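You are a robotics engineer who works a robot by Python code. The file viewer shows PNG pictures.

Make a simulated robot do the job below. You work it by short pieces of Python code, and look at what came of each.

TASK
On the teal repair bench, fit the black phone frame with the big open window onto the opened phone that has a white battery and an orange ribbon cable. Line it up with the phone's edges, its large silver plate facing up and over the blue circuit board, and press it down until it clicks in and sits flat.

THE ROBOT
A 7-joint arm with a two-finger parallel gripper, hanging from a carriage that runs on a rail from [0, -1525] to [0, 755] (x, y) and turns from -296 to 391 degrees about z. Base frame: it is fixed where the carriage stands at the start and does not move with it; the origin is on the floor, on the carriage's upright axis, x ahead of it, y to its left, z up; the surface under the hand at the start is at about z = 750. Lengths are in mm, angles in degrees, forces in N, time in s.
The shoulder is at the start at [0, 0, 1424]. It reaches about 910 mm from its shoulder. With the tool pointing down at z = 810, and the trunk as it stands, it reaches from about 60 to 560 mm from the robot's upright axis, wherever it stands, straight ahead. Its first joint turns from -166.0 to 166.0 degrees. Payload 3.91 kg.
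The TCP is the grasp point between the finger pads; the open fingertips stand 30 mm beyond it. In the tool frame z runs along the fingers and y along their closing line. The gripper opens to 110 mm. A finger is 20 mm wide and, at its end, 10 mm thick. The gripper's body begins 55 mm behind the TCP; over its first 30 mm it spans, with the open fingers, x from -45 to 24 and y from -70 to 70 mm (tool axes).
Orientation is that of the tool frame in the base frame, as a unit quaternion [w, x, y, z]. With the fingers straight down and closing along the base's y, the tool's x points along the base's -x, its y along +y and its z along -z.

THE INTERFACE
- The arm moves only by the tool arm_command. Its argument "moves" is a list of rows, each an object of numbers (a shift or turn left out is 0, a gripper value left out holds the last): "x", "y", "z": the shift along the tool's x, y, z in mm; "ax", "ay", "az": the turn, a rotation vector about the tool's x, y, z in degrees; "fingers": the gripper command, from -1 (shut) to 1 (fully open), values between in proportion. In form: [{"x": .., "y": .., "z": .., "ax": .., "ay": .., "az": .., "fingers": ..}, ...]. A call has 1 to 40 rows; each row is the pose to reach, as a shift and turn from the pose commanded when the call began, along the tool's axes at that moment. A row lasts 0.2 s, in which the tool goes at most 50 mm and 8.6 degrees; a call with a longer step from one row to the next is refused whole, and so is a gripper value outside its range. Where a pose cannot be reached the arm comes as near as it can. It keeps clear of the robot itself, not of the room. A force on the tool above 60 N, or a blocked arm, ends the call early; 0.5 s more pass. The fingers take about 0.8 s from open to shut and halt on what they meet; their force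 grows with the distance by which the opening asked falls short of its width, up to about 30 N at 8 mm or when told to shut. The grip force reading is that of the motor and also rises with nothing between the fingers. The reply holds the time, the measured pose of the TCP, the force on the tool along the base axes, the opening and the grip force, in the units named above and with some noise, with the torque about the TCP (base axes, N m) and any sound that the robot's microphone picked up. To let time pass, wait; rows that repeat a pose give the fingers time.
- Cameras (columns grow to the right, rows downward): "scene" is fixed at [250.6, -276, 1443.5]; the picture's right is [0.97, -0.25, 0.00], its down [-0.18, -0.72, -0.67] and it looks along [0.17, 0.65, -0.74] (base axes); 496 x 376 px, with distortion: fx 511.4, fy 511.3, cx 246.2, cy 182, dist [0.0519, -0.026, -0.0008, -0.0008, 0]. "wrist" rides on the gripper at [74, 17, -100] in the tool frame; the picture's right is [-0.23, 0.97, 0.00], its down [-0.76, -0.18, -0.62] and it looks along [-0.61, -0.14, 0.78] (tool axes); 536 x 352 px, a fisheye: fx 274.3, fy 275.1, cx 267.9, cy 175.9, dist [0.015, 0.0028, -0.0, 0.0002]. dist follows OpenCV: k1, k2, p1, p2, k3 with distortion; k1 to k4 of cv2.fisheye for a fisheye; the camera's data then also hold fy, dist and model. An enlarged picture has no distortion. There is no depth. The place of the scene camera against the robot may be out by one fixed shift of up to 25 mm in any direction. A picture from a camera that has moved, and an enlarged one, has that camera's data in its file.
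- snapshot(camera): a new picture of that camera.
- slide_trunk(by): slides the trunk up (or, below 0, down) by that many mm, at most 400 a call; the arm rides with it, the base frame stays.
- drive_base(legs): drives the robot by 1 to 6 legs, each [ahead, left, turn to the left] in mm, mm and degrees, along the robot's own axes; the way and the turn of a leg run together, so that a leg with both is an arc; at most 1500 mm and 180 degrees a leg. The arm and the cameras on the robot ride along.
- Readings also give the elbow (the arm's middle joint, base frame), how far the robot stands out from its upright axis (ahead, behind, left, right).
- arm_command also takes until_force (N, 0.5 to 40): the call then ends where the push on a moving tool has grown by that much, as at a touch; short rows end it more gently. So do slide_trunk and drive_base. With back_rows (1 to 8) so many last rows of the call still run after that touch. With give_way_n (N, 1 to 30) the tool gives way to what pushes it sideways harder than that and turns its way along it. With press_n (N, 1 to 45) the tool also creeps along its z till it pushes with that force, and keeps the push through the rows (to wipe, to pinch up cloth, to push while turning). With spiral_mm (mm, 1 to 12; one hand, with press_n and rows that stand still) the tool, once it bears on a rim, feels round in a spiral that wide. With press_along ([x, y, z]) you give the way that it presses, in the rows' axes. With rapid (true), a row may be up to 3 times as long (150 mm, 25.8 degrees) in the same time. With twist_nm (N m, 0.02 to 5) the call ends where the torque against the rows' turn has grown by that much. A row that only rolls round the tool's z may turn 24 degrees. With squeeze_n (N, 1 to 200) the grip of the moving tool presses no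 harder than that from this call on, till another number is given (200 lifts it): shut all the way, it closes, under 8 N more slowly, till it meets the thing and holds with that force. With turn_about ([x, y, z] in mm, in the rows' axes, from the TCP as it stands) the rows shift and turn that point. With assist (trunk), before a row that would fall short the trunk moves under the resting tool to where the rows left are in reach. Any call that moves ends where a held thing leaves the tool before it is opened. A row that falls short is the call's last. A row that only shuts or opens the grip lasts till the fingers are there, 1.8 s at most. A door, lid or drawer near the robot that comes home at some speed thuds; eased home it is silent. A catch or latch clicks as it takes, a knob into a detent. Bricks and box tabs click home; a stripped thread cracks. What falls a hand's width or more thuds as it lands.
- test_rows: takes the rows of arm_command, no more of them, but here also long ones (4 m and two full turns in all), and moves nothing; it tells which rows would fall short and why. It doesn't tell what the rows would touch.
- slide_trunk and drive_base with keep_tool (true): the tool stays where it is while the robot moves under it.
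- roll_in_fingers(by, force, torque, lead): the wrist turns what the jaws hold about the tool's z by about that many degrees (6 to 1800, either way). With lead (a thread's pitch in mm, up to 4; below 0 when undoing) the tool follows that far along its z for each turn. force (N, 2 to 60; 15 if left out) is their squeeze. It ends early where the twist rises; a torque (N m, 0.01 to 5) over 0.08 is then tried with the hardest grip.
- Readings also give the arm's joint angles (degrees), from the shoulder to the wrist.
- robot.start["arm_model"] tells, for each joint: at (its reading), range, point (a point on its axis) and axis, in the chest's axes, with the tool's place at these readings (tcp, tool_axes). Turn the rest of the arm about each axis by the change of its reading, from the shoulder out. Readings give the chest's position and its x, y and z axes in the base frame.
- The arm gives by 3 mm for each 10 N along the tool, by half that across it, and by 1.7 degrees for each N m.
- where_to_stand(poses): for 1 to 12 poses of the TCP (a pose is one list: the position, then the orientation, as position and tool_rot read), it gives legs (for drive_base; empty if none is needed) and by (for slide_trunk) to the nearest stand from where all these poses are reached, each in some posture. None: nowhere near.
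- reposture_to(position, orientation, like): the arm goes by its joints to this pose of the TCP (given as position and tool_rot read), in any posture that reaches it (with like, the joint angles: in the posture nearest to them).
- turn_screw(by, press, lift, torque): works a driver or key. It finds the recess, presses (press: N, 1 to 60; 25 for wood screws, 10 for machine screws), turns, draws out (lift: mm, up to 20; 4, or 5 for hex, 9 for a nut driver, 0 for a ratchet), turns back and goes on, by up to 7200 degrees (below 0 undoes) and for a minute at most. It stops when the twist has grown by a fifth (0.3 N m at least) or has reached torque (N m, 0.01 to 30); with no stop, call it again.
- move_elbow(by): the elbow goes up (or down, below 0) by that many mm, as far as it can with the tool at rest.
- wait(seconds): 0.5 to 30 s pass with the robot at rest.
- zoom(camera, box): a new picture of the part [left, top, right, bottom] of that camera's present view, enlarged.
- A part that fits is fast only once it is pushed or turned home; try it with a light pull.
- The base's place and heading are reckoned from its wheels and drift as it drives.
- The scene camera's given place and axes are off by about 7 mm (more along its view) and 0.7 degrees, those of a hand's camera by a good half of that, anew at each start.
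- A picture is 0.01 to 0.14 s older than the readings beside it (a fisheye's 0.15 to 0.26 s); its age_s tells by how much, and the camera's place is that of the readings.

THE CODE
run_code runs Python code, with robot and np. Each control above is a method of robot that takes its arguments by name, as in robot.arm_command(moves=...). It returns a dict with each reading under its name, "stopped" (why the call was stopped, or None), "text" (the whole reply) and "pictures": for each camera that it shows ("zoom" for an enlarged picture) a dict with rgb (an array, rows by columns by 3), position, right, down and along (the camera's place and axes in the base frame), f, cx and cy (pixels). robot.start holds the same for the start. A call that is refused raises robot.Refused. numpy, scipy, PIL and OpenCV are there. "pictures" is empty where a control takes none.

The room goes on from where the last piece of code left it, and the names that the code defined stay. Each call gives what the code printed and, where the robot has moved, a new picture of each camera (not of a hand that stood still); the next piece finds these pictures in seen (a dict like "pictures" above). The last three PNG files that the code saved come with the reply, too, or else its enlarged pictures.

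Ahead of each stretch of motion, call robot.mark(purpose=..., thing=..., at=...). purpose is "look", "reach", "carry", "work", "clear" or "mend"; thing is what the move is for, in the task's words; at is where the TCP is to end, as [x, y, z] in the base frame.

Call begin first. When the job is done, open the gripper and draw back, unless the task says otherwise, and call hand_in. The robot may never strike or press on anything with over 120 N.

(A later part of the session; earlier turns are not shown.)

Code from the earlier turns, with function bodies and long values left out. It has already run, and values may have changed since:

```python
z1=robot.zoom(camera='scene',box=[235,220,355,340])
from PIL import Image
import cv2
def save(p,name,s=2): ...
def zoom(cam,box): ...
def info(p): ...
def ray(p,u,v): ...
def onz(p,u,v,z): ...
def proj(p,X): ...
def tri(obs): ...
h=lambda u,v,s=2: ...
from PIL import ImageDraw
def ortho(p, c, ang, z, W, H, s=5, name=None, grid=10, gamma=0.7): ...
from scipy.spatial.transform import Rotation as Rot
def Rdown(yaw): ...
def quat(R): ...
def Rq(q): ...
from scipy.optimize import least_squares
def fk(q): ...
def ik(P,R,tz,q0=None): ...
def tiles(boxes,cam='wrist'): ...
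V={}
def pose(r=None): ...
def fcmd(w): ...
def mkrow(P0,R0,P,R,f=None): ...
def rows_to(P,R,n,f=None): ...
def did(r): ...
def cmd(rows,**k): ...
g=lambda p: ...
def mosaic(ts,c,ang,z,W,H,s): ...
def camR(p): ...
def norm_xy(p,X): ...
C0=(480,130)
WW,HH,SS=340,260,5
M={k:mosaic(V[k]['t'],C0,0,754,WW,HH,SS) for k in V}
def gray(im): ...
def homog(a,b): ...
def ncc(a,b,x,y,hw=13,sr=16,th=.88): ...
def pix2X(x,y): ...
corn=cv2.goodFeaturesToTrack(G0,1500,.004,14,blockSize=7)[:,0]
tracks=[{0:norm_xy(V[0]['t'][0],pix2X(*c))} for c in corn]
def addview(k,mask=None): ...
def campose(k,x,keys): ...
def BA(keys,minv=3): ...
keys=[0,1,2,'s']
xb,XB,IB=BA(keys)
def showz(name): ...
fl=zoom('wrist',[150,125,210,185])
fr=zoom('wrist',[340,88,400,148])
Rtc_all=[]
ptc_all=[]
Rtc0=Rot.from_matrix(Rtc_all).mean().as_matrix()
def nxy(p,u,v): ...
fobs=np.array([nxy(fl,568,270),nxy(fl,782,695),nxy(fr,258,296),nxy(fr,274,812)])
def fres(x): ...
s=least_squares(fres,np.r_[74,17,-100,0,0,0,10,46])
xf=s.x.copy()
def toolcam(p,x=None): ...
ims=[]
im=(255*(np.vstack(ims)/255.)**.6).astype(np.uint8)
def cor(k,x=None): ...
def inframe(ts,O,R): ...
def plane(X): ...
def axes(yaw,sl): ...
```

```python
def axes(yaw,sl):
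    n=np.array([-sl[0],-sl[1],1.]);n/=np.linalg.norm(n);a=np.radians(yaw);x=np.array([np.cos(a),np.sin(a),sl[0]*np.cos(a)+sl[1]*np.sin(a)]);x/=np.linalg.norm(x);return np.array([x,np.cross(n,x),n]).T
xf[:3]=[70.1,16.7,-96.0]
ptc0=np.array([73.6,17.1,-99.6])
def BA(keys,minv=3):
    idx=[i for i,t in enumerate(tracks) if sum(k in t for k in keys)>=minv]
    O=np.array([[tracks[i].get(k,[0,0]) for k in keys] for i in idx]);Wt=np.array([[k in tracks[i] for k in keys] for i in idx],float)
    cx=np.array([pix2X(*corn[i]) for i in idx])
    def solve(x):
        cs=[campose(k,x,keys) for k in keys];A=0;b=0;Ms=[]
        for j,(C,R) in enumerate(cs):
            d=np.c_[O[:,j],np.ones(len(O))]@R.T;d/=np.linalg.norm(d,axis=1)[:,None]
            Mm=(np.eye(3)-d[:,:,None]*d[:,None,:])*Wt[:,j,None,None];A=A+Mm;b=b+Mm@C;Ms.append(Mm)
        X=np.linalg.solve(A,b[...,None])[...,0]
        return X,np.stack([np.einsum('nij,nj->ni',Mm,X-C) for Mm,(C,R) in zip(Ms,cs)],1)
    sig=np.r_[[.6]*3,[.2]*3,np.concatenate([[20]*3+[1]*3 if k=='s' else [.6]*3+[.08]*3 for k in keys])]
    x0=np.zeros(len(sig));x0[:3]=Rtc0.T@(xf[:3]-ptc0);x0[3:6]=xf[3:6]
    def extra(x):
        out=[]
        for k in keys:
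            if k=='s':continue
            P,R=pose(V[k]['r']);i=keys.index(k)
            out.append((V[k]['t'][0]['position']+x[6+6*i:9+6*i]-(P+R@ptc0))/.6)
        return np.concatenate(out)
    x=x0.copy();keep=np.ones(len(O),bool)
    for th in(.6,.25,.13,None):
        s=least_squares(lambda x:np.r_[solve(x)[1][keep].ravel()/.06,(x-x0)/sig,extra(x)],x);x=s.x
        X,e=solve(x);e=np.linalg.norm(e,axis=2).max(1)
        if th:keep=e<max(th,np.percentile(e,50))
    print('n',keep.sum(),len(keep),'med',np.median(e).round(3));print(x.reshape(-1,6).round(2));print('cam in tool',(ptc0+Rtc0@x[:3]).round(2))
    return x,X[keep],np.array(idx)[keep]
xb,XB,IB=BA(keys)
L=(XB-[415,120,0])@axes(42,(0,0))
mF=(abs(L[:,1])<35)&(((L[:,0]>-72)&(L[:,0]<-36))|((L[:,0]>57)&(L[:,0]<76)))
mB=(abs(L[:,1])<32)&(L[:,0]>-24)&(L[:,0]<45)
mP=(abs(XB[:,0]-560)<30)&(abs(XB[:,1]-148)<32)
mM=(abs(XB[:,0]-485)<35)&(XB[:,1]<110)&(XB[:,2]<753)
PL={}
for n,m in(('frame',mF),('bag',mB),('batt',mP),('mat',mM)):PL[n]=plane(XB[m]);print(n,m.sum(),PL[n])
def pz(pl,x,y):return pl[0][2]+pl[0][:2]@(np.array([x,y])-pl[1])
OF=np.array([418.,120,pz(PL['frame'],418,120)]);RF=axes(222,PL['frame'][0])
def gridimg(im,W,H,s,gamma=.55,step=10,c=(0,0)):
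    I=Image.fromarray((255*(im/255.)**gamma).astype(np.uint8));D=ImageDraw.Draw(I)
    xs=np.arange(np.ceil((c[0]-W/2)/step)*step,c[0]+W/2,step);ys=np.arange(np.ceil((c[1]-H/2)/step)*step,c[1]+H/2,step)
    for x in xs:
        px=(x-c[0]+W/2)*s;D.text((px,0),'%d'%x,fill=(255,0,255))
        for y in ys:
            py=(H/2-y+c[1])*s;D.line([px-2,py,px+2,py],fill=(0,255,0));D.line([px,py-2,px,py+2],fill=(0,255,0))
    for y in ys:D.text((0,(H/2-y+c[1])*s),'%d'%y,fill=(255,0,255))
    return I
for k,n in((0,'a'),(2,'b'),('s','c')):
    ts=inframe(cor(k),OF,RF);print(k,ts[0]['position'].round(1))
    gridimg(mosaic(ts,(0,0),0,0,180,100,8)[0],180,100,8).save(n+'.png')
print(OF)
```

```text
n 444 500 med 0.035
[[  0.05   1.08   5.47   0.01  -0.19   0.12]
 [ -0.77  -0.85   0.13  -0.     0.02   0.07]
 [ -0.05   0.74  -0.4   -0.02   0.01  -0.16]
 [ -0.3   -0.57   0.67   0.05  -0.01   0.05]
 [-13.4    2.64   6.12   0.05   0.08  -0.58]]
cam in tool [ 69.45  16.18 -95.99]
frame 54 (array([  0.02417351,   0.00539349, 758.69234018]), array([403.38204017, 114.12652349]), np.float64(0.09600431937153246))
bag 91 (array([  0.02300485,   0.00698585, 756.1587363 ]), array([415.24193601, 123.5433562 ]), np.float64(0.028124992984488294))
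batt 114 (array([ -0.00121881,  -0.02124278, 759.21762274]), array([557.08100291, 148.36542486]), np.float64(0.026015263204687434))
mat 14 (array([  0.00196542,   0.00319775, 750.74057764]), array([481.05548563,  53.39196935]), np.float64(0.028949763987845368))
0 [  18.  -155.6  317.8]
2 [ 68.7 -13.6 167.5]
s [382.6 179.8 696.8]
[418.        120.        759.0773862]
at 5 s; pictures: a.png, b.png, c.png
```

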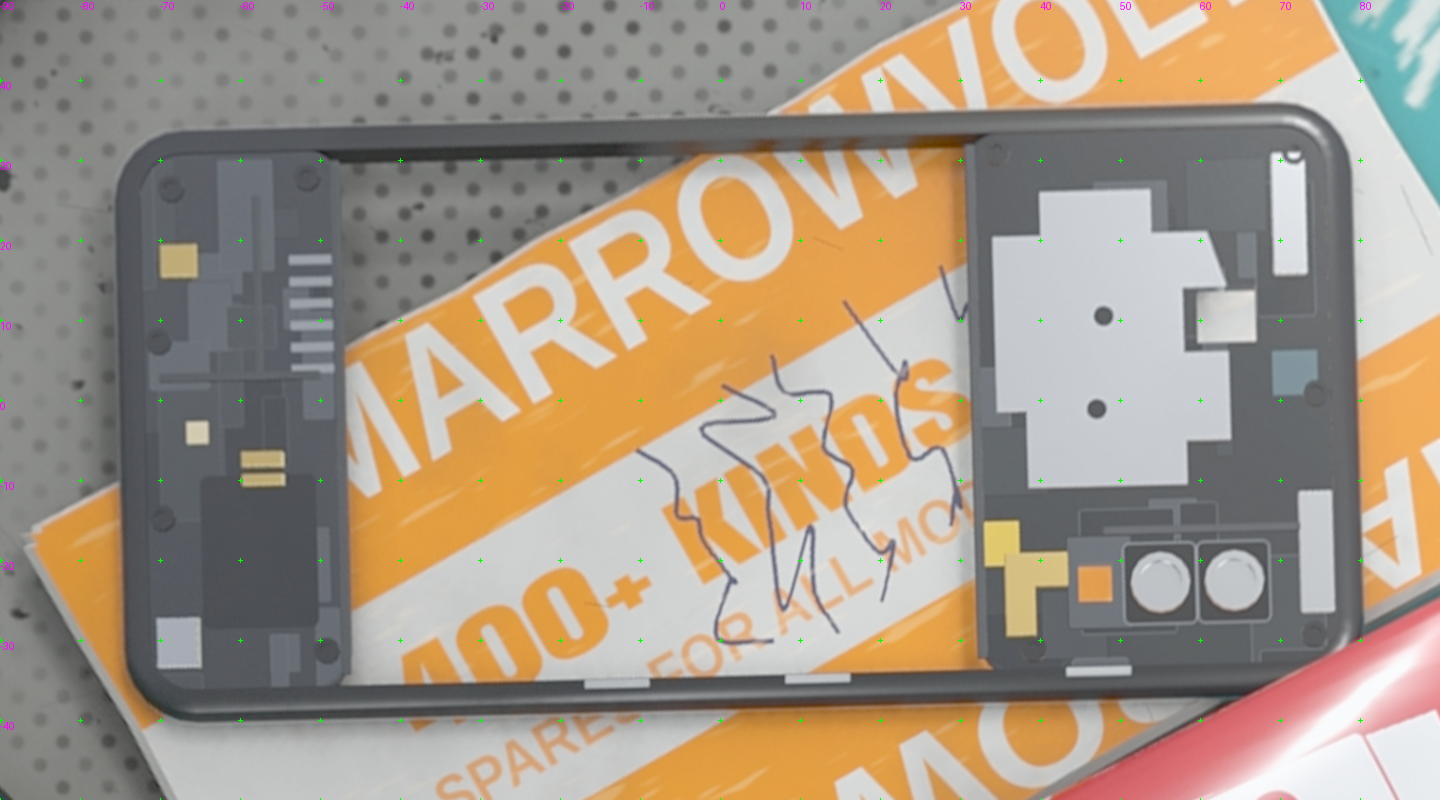

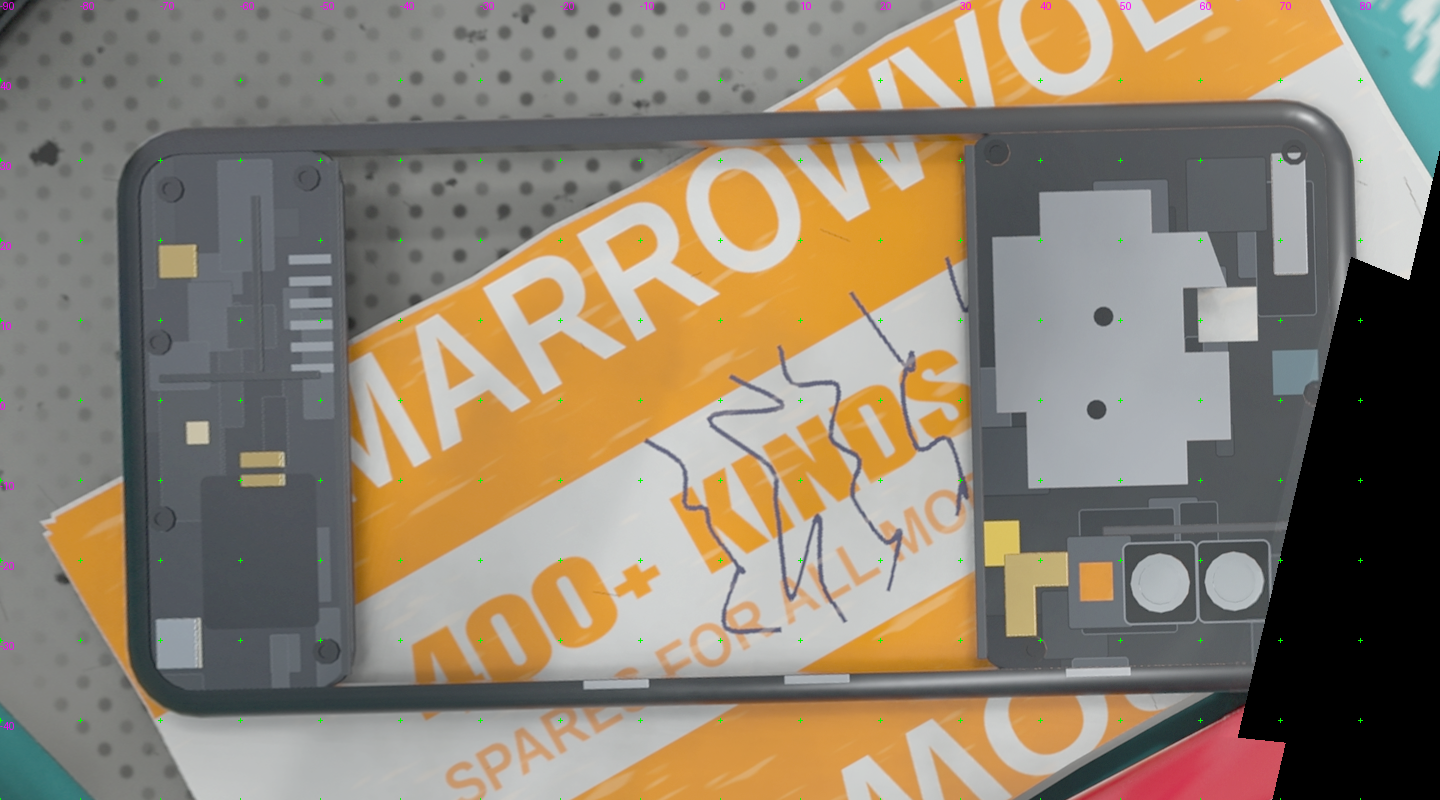

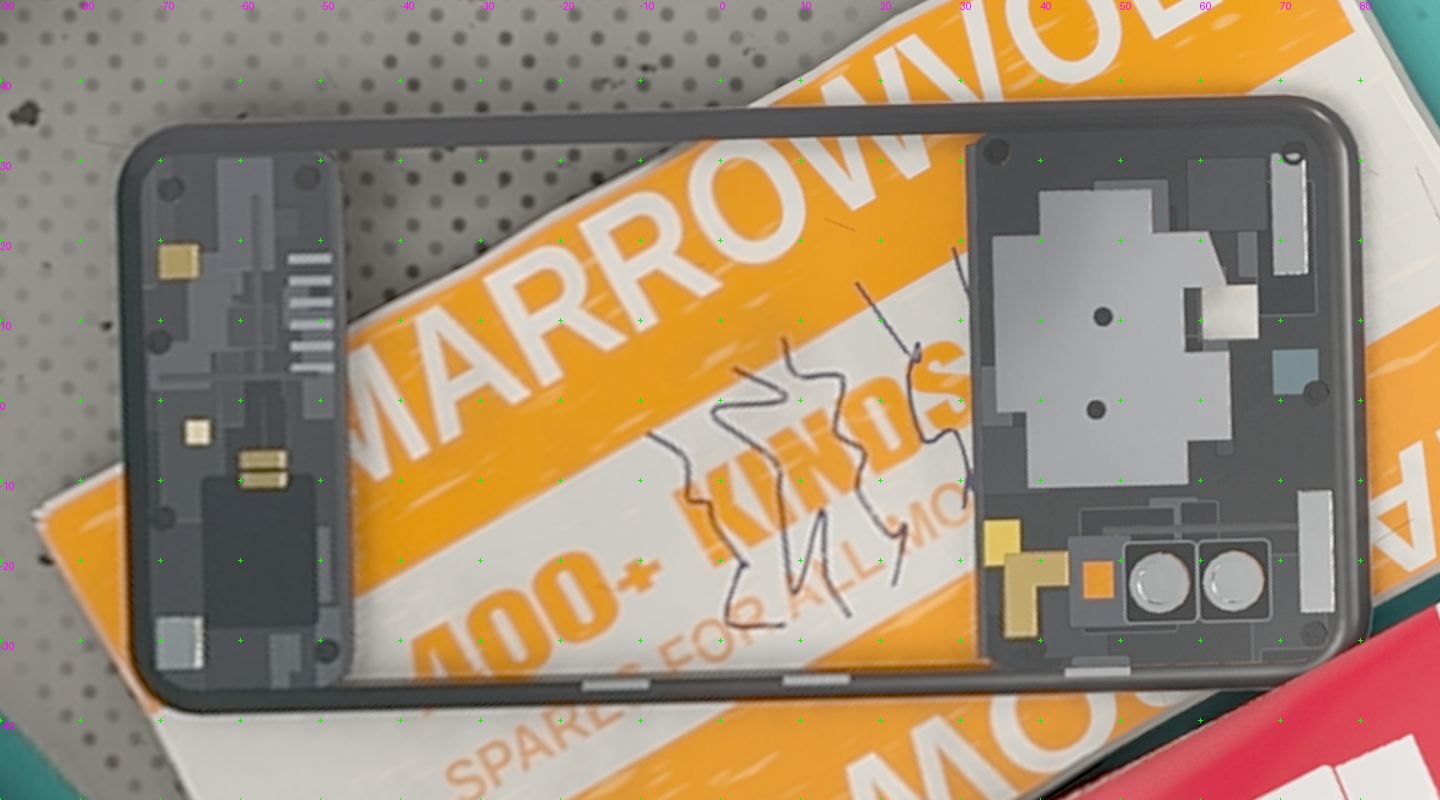

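```python
OF=OF+RF@[2.5,-1.15,0];RF=axes(223.5,PL['frame'][0]);print(OF)
OP=np.array([557.,162,pz(PL['batt'],557,162)]);RP=axes(91.3,PL['batt'][0])
for k,n in((0,'a'),(1,'b'),('s','c')):
    ts=inframe(cor(k),OP,RP);print(k,ts[0]['position'].round(1))
    gridimg(mosaic(ts,(0,0),0,0,180,100,8)[0],180,100,8).save(n+'.png')
print(OP)
```

```text
[415.37335105 119.18231783 759.0094807 ]
0 [ 59.2 263.2 316.5]
1 [-79.7 205.8 304. ]
s [-442.5  330.8  680.9]
[557.         162.         758.92808523]
at 5 s; pictures: a.png, b.png, c.png
```

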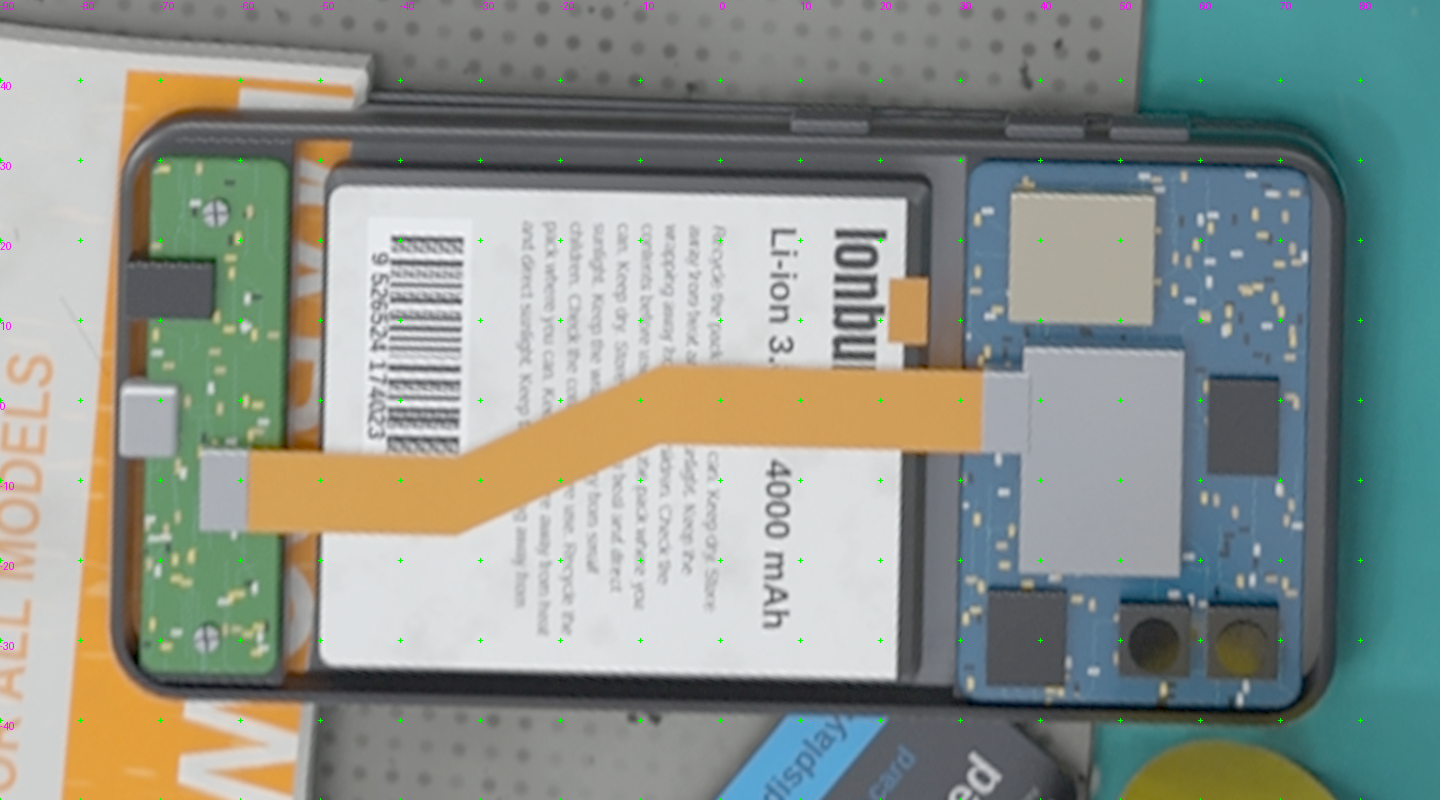

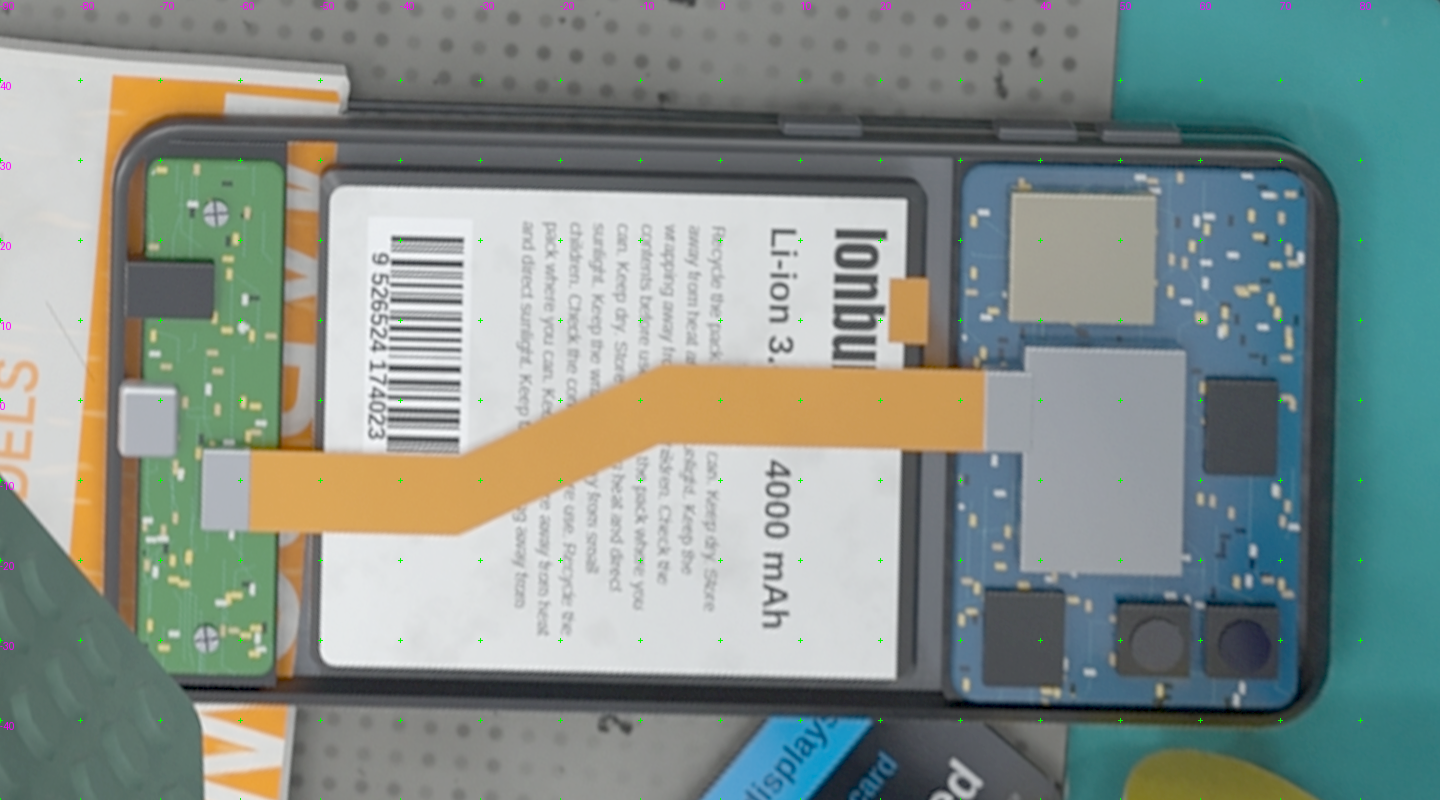

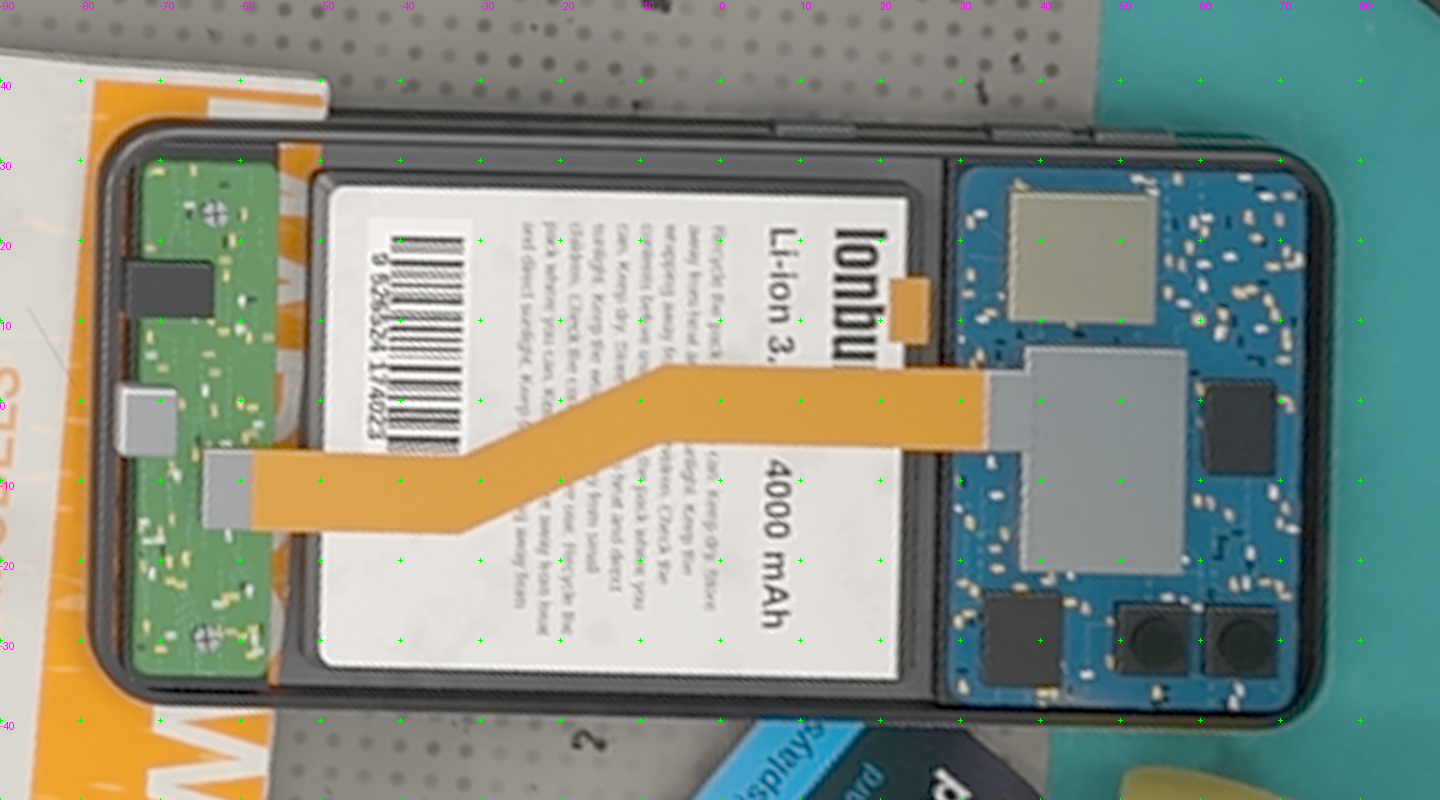

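```python
RtcC=Rtc0@Rot.from_rotvec(np.radians(xf[3:6])).as_matrix(); ptcC=xf[:3].copy()
def tool_from_cam(C,R):
    Rt=R@RtcC.T;return C-Rt@ptcC,Rt
def rows_rel(P0,R0,P,R,n,f=None):
    rv=Rot.from_matrix(R0.T@R).as_rotvec();out=[]
    for i in range(1,n+1):
        s=.5-.5*np.cos(np.pi*i/n)
        out.append(mkrow(P0,R0,P0+s*(np.asarray(P,float)-P0),R0@Rot.from_rotvec(rv*s).as_matrix(),f))
    return out
Pn,Rn=tool_from_cam(*campose(2,xb,keys));print(Pn,Rot.from_matrix(Rdown(222).T@Rn).as_rotvec(degrees=True))
FL=np.diag([1,-1,-1.])
Rg=RF@FL;Pg=OF+RF@[3,0,-3+30+5]
rows=rows_rel(Pn,Rn,Pg,Rg,6,fcmd(86));print(Pg,rows[-1])
robot.mark(purpose='reach',thing='black phone frame',at=[float(v) for v in (OF+RF@[3,0,27.3]).round(1)])
r=cmd(rows)
def wtiles():return tiles([[x,y,x+100,y+100] for x in(130,210,290) for y in(0,70,140)])
V[3]=dict(r=r,t=wtiles())
M[3]=mosaic(V[3]['t'],C0,0,754,WW,HH,SS);addview(3);keys=[0,1,2,3,'s'];
xb_old=xb;xb,XB2,IB2=BA(keys)
Pn,Rn=tool_from_cam(*campose(3,xb,keys))
cm,ia,ib=np.intersect1d(IB,IB2,return_indices=True);print('shift of map',(XB2[ib]-XB[ia]).mean(0))
print(Pn,RF.T@(Pn+30*Rn[:,2]-OF),Rot.from_matrix(Rg.T@Rn).as_rotvec(degrees=True))
```

```text
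[416.80175358 117.86085106 828.73412031] [-0.20705709  0.05127543  0.05673927]
[412.42440368 116.9451812  790.93594197] {'x': 3.834033184203626, 'y': 2.1081142594220372, 'z': 37.809495800450016, 'ax': 0.9201354242376386, 'ay': -1.2755991577281076, 'az': -1.5508197774325825, 'fingers': 0.5636363636363637}
time_s: 6.2
position: [412.9, 117.1, 790.8]
tool_rot: [0.012, -0.373, 0.928, -0.004]
contact_force: [0.6, -0.3, -0.6]
moment: [-0.01, -0.02, -0.01]
grip_width: 86.0
gripper_force: 0.0
joint angles: [-17.0, 7.3, 1.0, 98.9, -0.6, -104.7, -27.8]
elbow: [80.3, 23.6, 932.8]
joints allow a turn about the tool's z of: [200.0, -140.0]
trunk travel left (down, up): [-206.0, 374.0]
robot x, y, heading: [4.0, 0.5, 0.1]
stands out: [467.0, 94.0, 175.0, 94.0]
chest position: [-0.0, -0.9, 1285.0]
chest axes: [[1.0, 0.0, 0.0], [0.0, 1.0, 0.0], [0.0, 0.0, 1.0]]
3 209
n 451 514 med 0.038
[[  0.21   1.29   5.63   0.    -0.18   0.09]
 [ -0.65  -1.04   0.12   0.01   0.02   0.04]
 [ -0.04   0.86  -0.4   -0.01   0.    -0.18]
 [ -0.25  -0.42   1.19   0.06  -0.02   0.03]
 [  0.3   -0.41  -1.42  -0.03   0.     0.09]
 [-12.97   4.4    4.64   0.05   0.06  -0.59]]
cam in tool [ 69.15  16.27 -96.01]
shift of map [-0.24361197  0.23157188  1.20082515]
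[413.16617334 117.71844166 791.20158417] [1.98526955 0.01550258 2.24359335] [ 0.11951191  0.11678389 -0.25373711]
at 6 s; pictures: scene, wrist, 089_zoom.png, 090_zoom.png, 091_zoom.png
```

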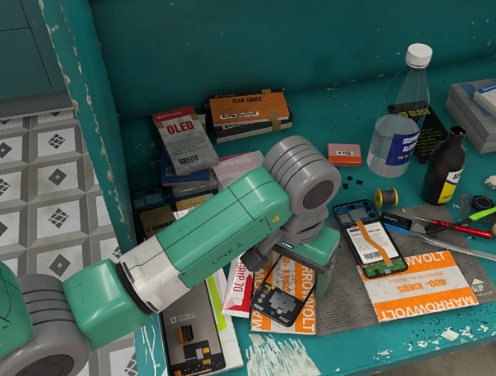

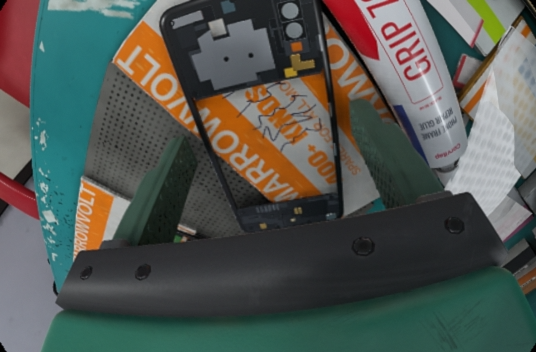

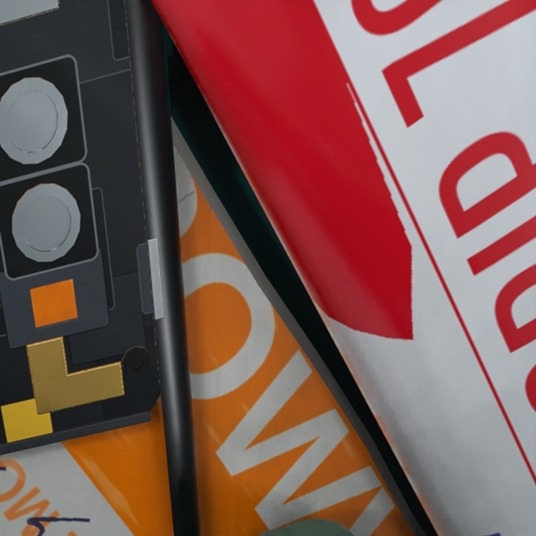

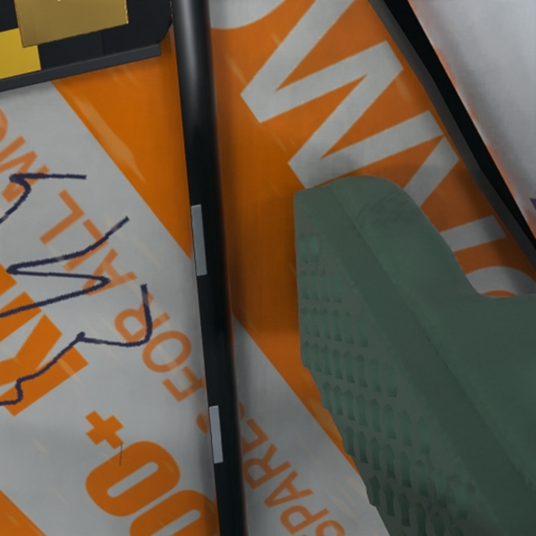

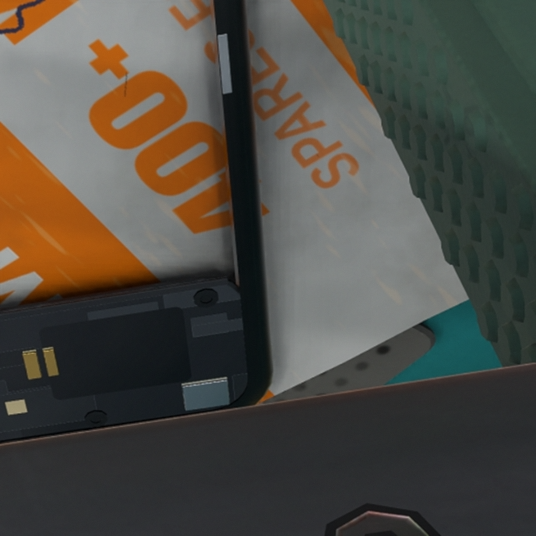

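```python
def simil(A,B):
    a=A.mean(0);b=B.mean(0);U,S,Vt=np.linalg.svd((B-b).T@(A-a));D=np.diag([1,1,np.linalg.det(U@Vt)]);R=U@D@Vt;sc=(S*np.diag(D)).sum()/((A-a)**2).sum();return sc,R,b-sc*R@a
sc,Rs,ts_=simil(XB[ia],XB2[ib]);print(sc)
OF=sc*Rs@OF+ts_;RF=Rs@RF
OP=OP+RP@[0.5,-2.3,0];RP=axes(89.95,PL['batt'][0]);OP=sc*Rs@OP+ts_;RP=Rs@RP
XB,IB=XB2,IB2
MW,MH,MS=190,120,8
def m2X(x,y):return np.array([(x+.5)/MS-MW/2,MH/2-(y+.5)/MS,0])
def og(ts,z=0):return cv2.GaussianBlur(gray(mosaic(ts,(0,0),0,z,MW,MH,MS)[0]),(0,0),1.2)
def build(views,mask,minv=3,tol=.1):
    Gs=[og(v) for v in views];Cs=[v[0]['position'] for v in views]
    yy,xx=np.mgrid[:MH*MS,:MW*MS];mk=mask((xx+.5)/MS-MW/2,MH/2-(yy+.5)/MS).astype(np.uint8)
    cs=cv2.goodFeaturesToTrack(Gs[0],400,.003,14,mask=mk,blockSize=7)[:,0];px=[];Xs=[]
    for c in cs:
        rs=[(Cs[0],m2X(*c))]
        for G,C in zip(Gs[1:],Cs[1:]):
            m=ncc(Gs[0],G,*c,hw=14,sr=26)
            if m:rs.append((C,m2X(*m)))
        if len(rs)<minv:continue
        Ms=[np.eye(3)-np.outer(X-C,X-C)/((X-C)@(X-C)) for C,X in rs]
        X=np.linalg.solve(sum(Ms),sum(m@r_[0] for m,r_ in zip(Ms,rs)))
        if max(np.linalg.norm(m@(X-r_[0])) for m,r_ in zip(Ms,rs))<tol:px.append(c);Xs.append(X)
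    print('model pts',len(px),'z',np.percentile(np.array(Xs)[:,2],[0,10,50,90,100]).round(2))
    return dict(G=Gs[0],px=np.array(px),X=np.array(Xs))
fmask=lambda x,y:(abs(y)<31.5)&(((x>31)&(x<72))|((x<-52.5)&(x>-73)))
modF=build([inframe(cor(k),OF,RF) for k in(3,2,1,0,'s')],fmask,4)
modB=build([inframe(cor(k),OF,RF) for k in(3,2,1,0,'s')],lambda x,y:(abs(y)<30)&(x>-42)&(x<25),4)
modP=build([inframe(cor(k),OP,RP) for k in(1,0,'s')],lambda x,y:(abs(y)<32)&(abs(x)<74))
def setcam(ts,C,R):
    return [dict(p,position=C,right=R[:,0],down=R[:,1],along=R[:,2]) for p in ts]
def locate(mod,ts,C,R,it=3,mask=None,sr0=30,th=.85):
    # camera pose (C,R) in the model's axes
    for i in range(it):
        G=og(setcam(ts,C,R));Xs=[];ob=[]
        for c,X in zip(mod['px'],mod['X']):
            if mask and not mask(X[0],X[1]):continue
            m=ncc(mod['G'],G,*c,hw=14,sr=sr0 if i==0 else 10,th=th)
            if m:q=R.T@(m2X(*m)-C);ob.append(q/np.linalg.norm(q));Xs.append(X)
        Xs=np.array(Xs);ob=np.array(ob)
        def f(x):
            d=ob@(Rot.from_rotvec(x[3:]).as_matrix()@R).T;return np.cross(d,Xs-C-x[:3]).ravel()
        s=least_squares(f,np.zeros(6),loss='soft_l1',f_scale=.1);s=least_squares(f,s.x,loss='cauchy',f_scale=.05)
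        C=C+s.x[:3];R=Rot.from_rotvec(s.x[3:]).as_matrix()@R
    print('  located with',len(Xs),'pts, med',np.median(np.linalg.norm(s.fun.reshape(-1,3),axis=1)).round(3))
    return C,R
def guess(ts,O,Ro):
    p=ts[0];R=camR(p);C=p['position']+R@xb[:3];R=R@Rot.from_rotvec(np.radians(xb[3:6])).as_matrix();return Ro.T@(C-O),Ro.T@R
def tipreport(C,R,n=''):
    P,Rt=tool_from_cam(C,R);print(n,'tip centre',(P+30*Rt[:,2]).round(2),'rot',Rot.from_matrix(Rt@FL).as_rotvec(degrees=True).round(2));return P,Rt
tipreport(*locate(modF,V[3]['t'],*guess(V[3]['t'],OF,RF)));tipreport(*locate(modB,V[3]['t'],*guess(V[3]['t'],OF,RF)))
gridimg(mosaic(inframe(cor(3),OF,RF),(0,0),0,0,180,110,8)[0],180,110,8).save('a.png')
```

```text
0.9962876954252903
model pts 89 z [-0.34 -0.12 -0.05  0.14  0.2 ]
model pts 155 z [-3.03 -2.93 -2.84 -2.81 -2.75]
model pts 269 z [-1.45 -1.08 -0.02  0.04  0.5 ]
  located with 89 pts, med 0.018
 tip centre [2.21 0.18 1.07] rot [ 0.1  -0.12  0.26]
  located with 155 pts, med 0.018
 tip centre [2.21 0.2  1.03] rot [ 0.04 -0.06  0.27]
at 6 s; pictures: a.png
```

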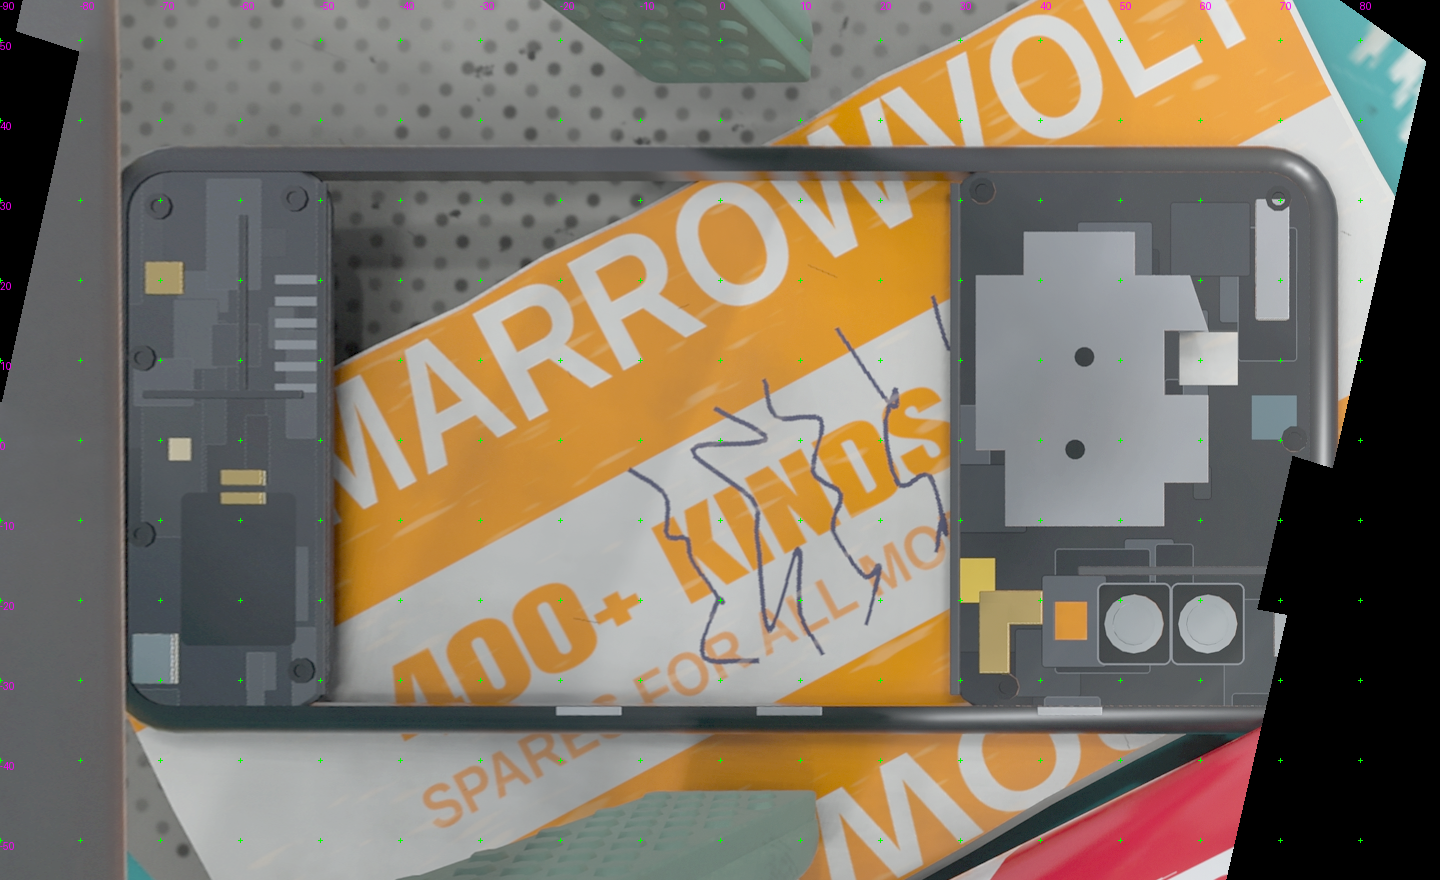

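```python
rows=[dict(z=0.6*i,x=min(i,4)*0.15,y=min(i,4)*0.04,az=min(i,4)*0.06) for i in range(1,12)]
r=cmd(rows,until_force=2.0)
T4=wtiles()
tipreport(*locate(modF,T4,*guess(T4,OF,RF)));tipreport(*locate(modB,T4,*guess(T4,OF,RF)))
save(T4[7],'a.png')
```

```text
time_s: 8.5
position: [410.5, 116.4, 787.4]
tool_rot: [0.012, -0.368, 0.93, -0.005]
contact_force: [-0.3, -0.7, 0.1]
moment: [0.02, -0.01, 0.01]
grip_width: 86.0
gripper_force: 0.0
joint angles: [-17.0, 6.9, 1.0, 98.7, -0.5, -104.2, -27.4]
elbow: [77.3, 24.2, 934.8]
joints allow a turn about the tool's z of: [200.0, -140.0]
trunk travel left (down, up): [-207.0, 373.0]
robot x, y, heading: [4.0, 0.5, 0.1]
stands out: [465.0, 94.0, 174.0, 94.0]
chest position: [-0.0, -0.9, 1285.0]
chest axes: [[1.0, 0.0, 0.0], [0.0, 1.0, 0.0], [0.0, 0.0, 1.0]]
stopped in row 9: the force on the tool changed by as much as was asked; the commanded pose now lies on the row's line, as far along as the tool got
  located with 81 pts, med 0.02
 tip centre [ 3.72 -0.13 -2.74] rot [ 0.07 -0.08 -0.26]
  located with 151 pts, med 0.02
 tip centre [ 3.72 -0.11 -2.78] rot [ 0.01 -0.01 -0.25]
at 8 s; pictures: scene, wrist, a.png
```

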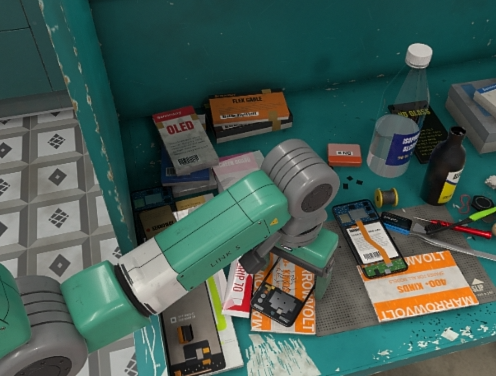

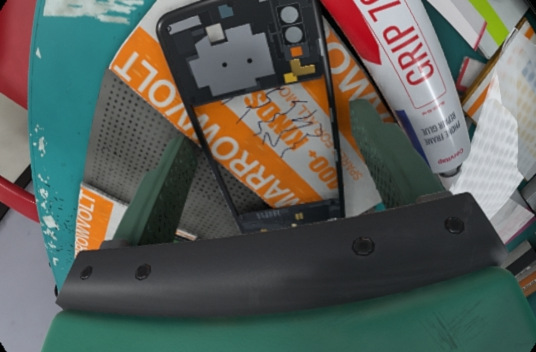

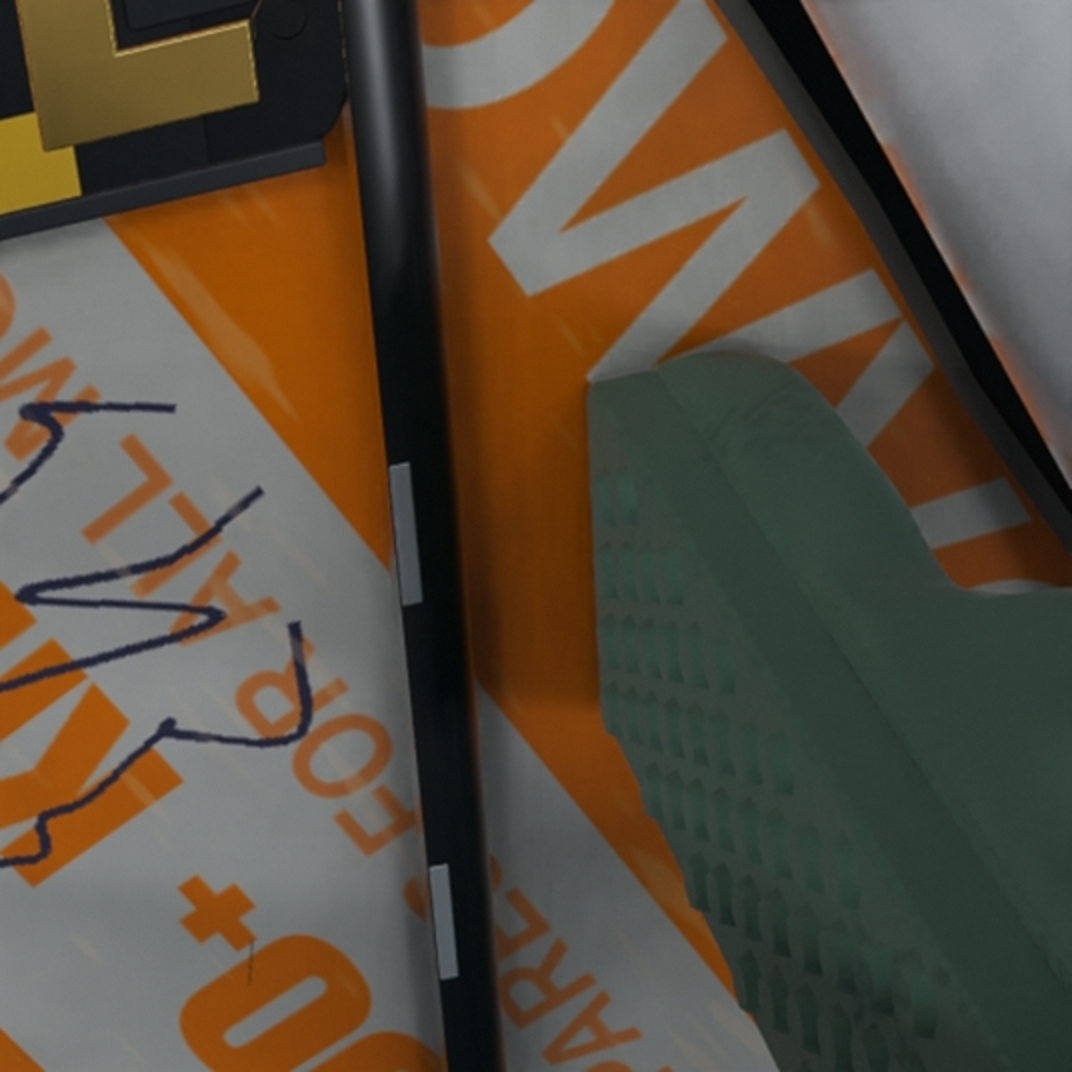

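```python
r=cmd([dict(z=-0.3,fingers=-1)]*5,squeeze_n=15)
T5=wtiles()
CF,RFc=locate(modF,T5,*guess(T5,OF,RF));tipreport(CF,RFc,'frame');tipreport(*locate(modB,T5,*guess(T5,OF,RF)),'bag')
gridimg(mosaic(setcam(T5,CF,RFc),(0,0),0,0,180,110,8)[0],180,110,8).save('a.png')
```

```text
time_s: 10.4
position: [412.1, 117.9, 788.0]
tool_rot: [0.012, -0.368, 0.93, -0.005]
contact_force: [0.4, 0.0, -0.1]
mean force: [-0.29, 0.06, 0.29]
moment: [-0.01, -0.01, 0.01]
grip_width: 73.5
gripper_force: 14.2
joint angles: [-16.9, 7.1, 1.0, 98.5, -0.5, -104.1, -27.5]
elbow: [78.0, 22.0, 934.8]
joints allow a turn about the tool's z of: [200.0, -140.0]
trunk travel left (down, up): [-207.0, 373.0]
robot x, y, heading: [4.0, 0.5, 0.1]
stands out: [466.0, 94.0, 174.0, 94.0]
chest position: [-0.0, -0.9, 1285.0]
chest axes: [[1.0, 0.0, 0.0], [0.0, 1.0, 0.0], [0.0, 0.0, 1.0]]
  located with 81 pts, med 0.021
frame tip centre [ 3.06  0.19 -2.67] rot [ 0.26  0.12 -0.45]
  located with 152 pts, med 0.02
bag tip centre [ 4.66 -2.07 -2.58] rot [0.14 0.2  1.13]
at 10 s; pictures: scene, wrist, a.png
```

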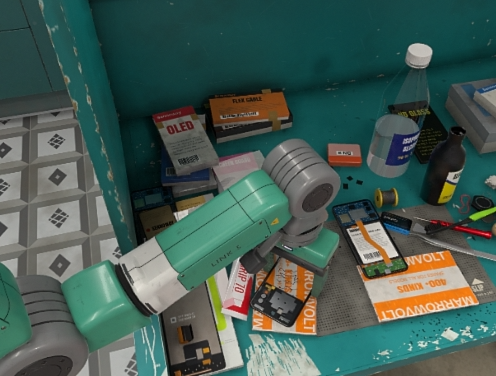

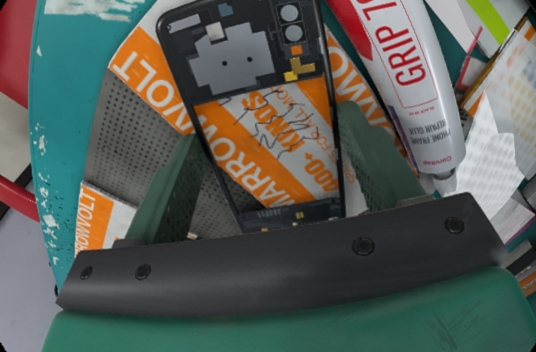

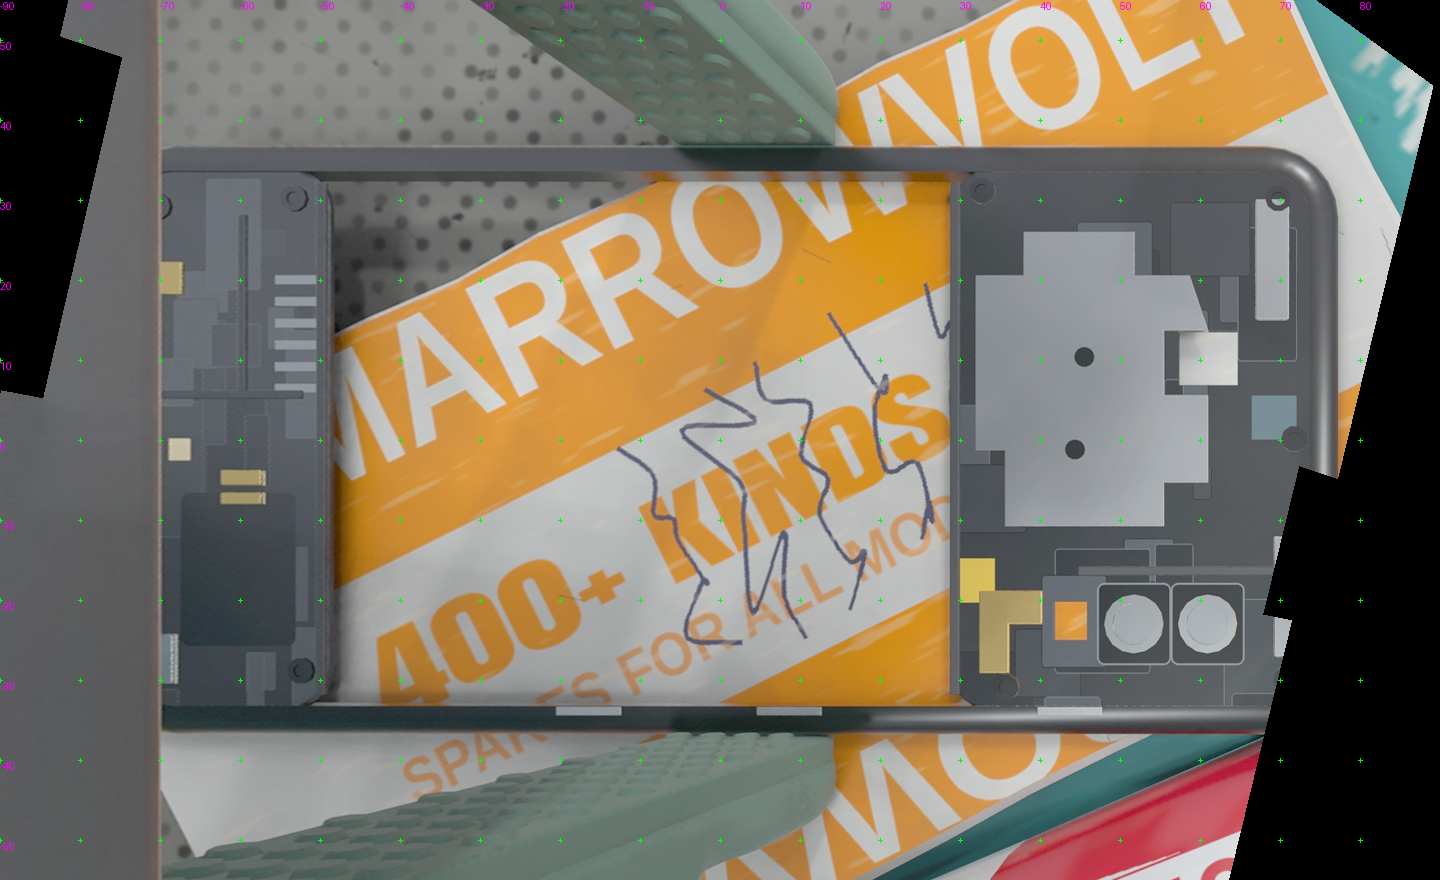

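```python
a=zoom('scene',[235,220,355,340]);b=zoom('wrist',[300,0,480,200])
Image.fromarray(np.hstack([z1['pictures']['zoom']['rgb'],a['rgb']]).astype(np.uint8)).resize((1984,750),Image.BICUBIC).save('a.png');save(b,'b.png')
```

```text
at 10 s; pictures: a.png, b.png
```

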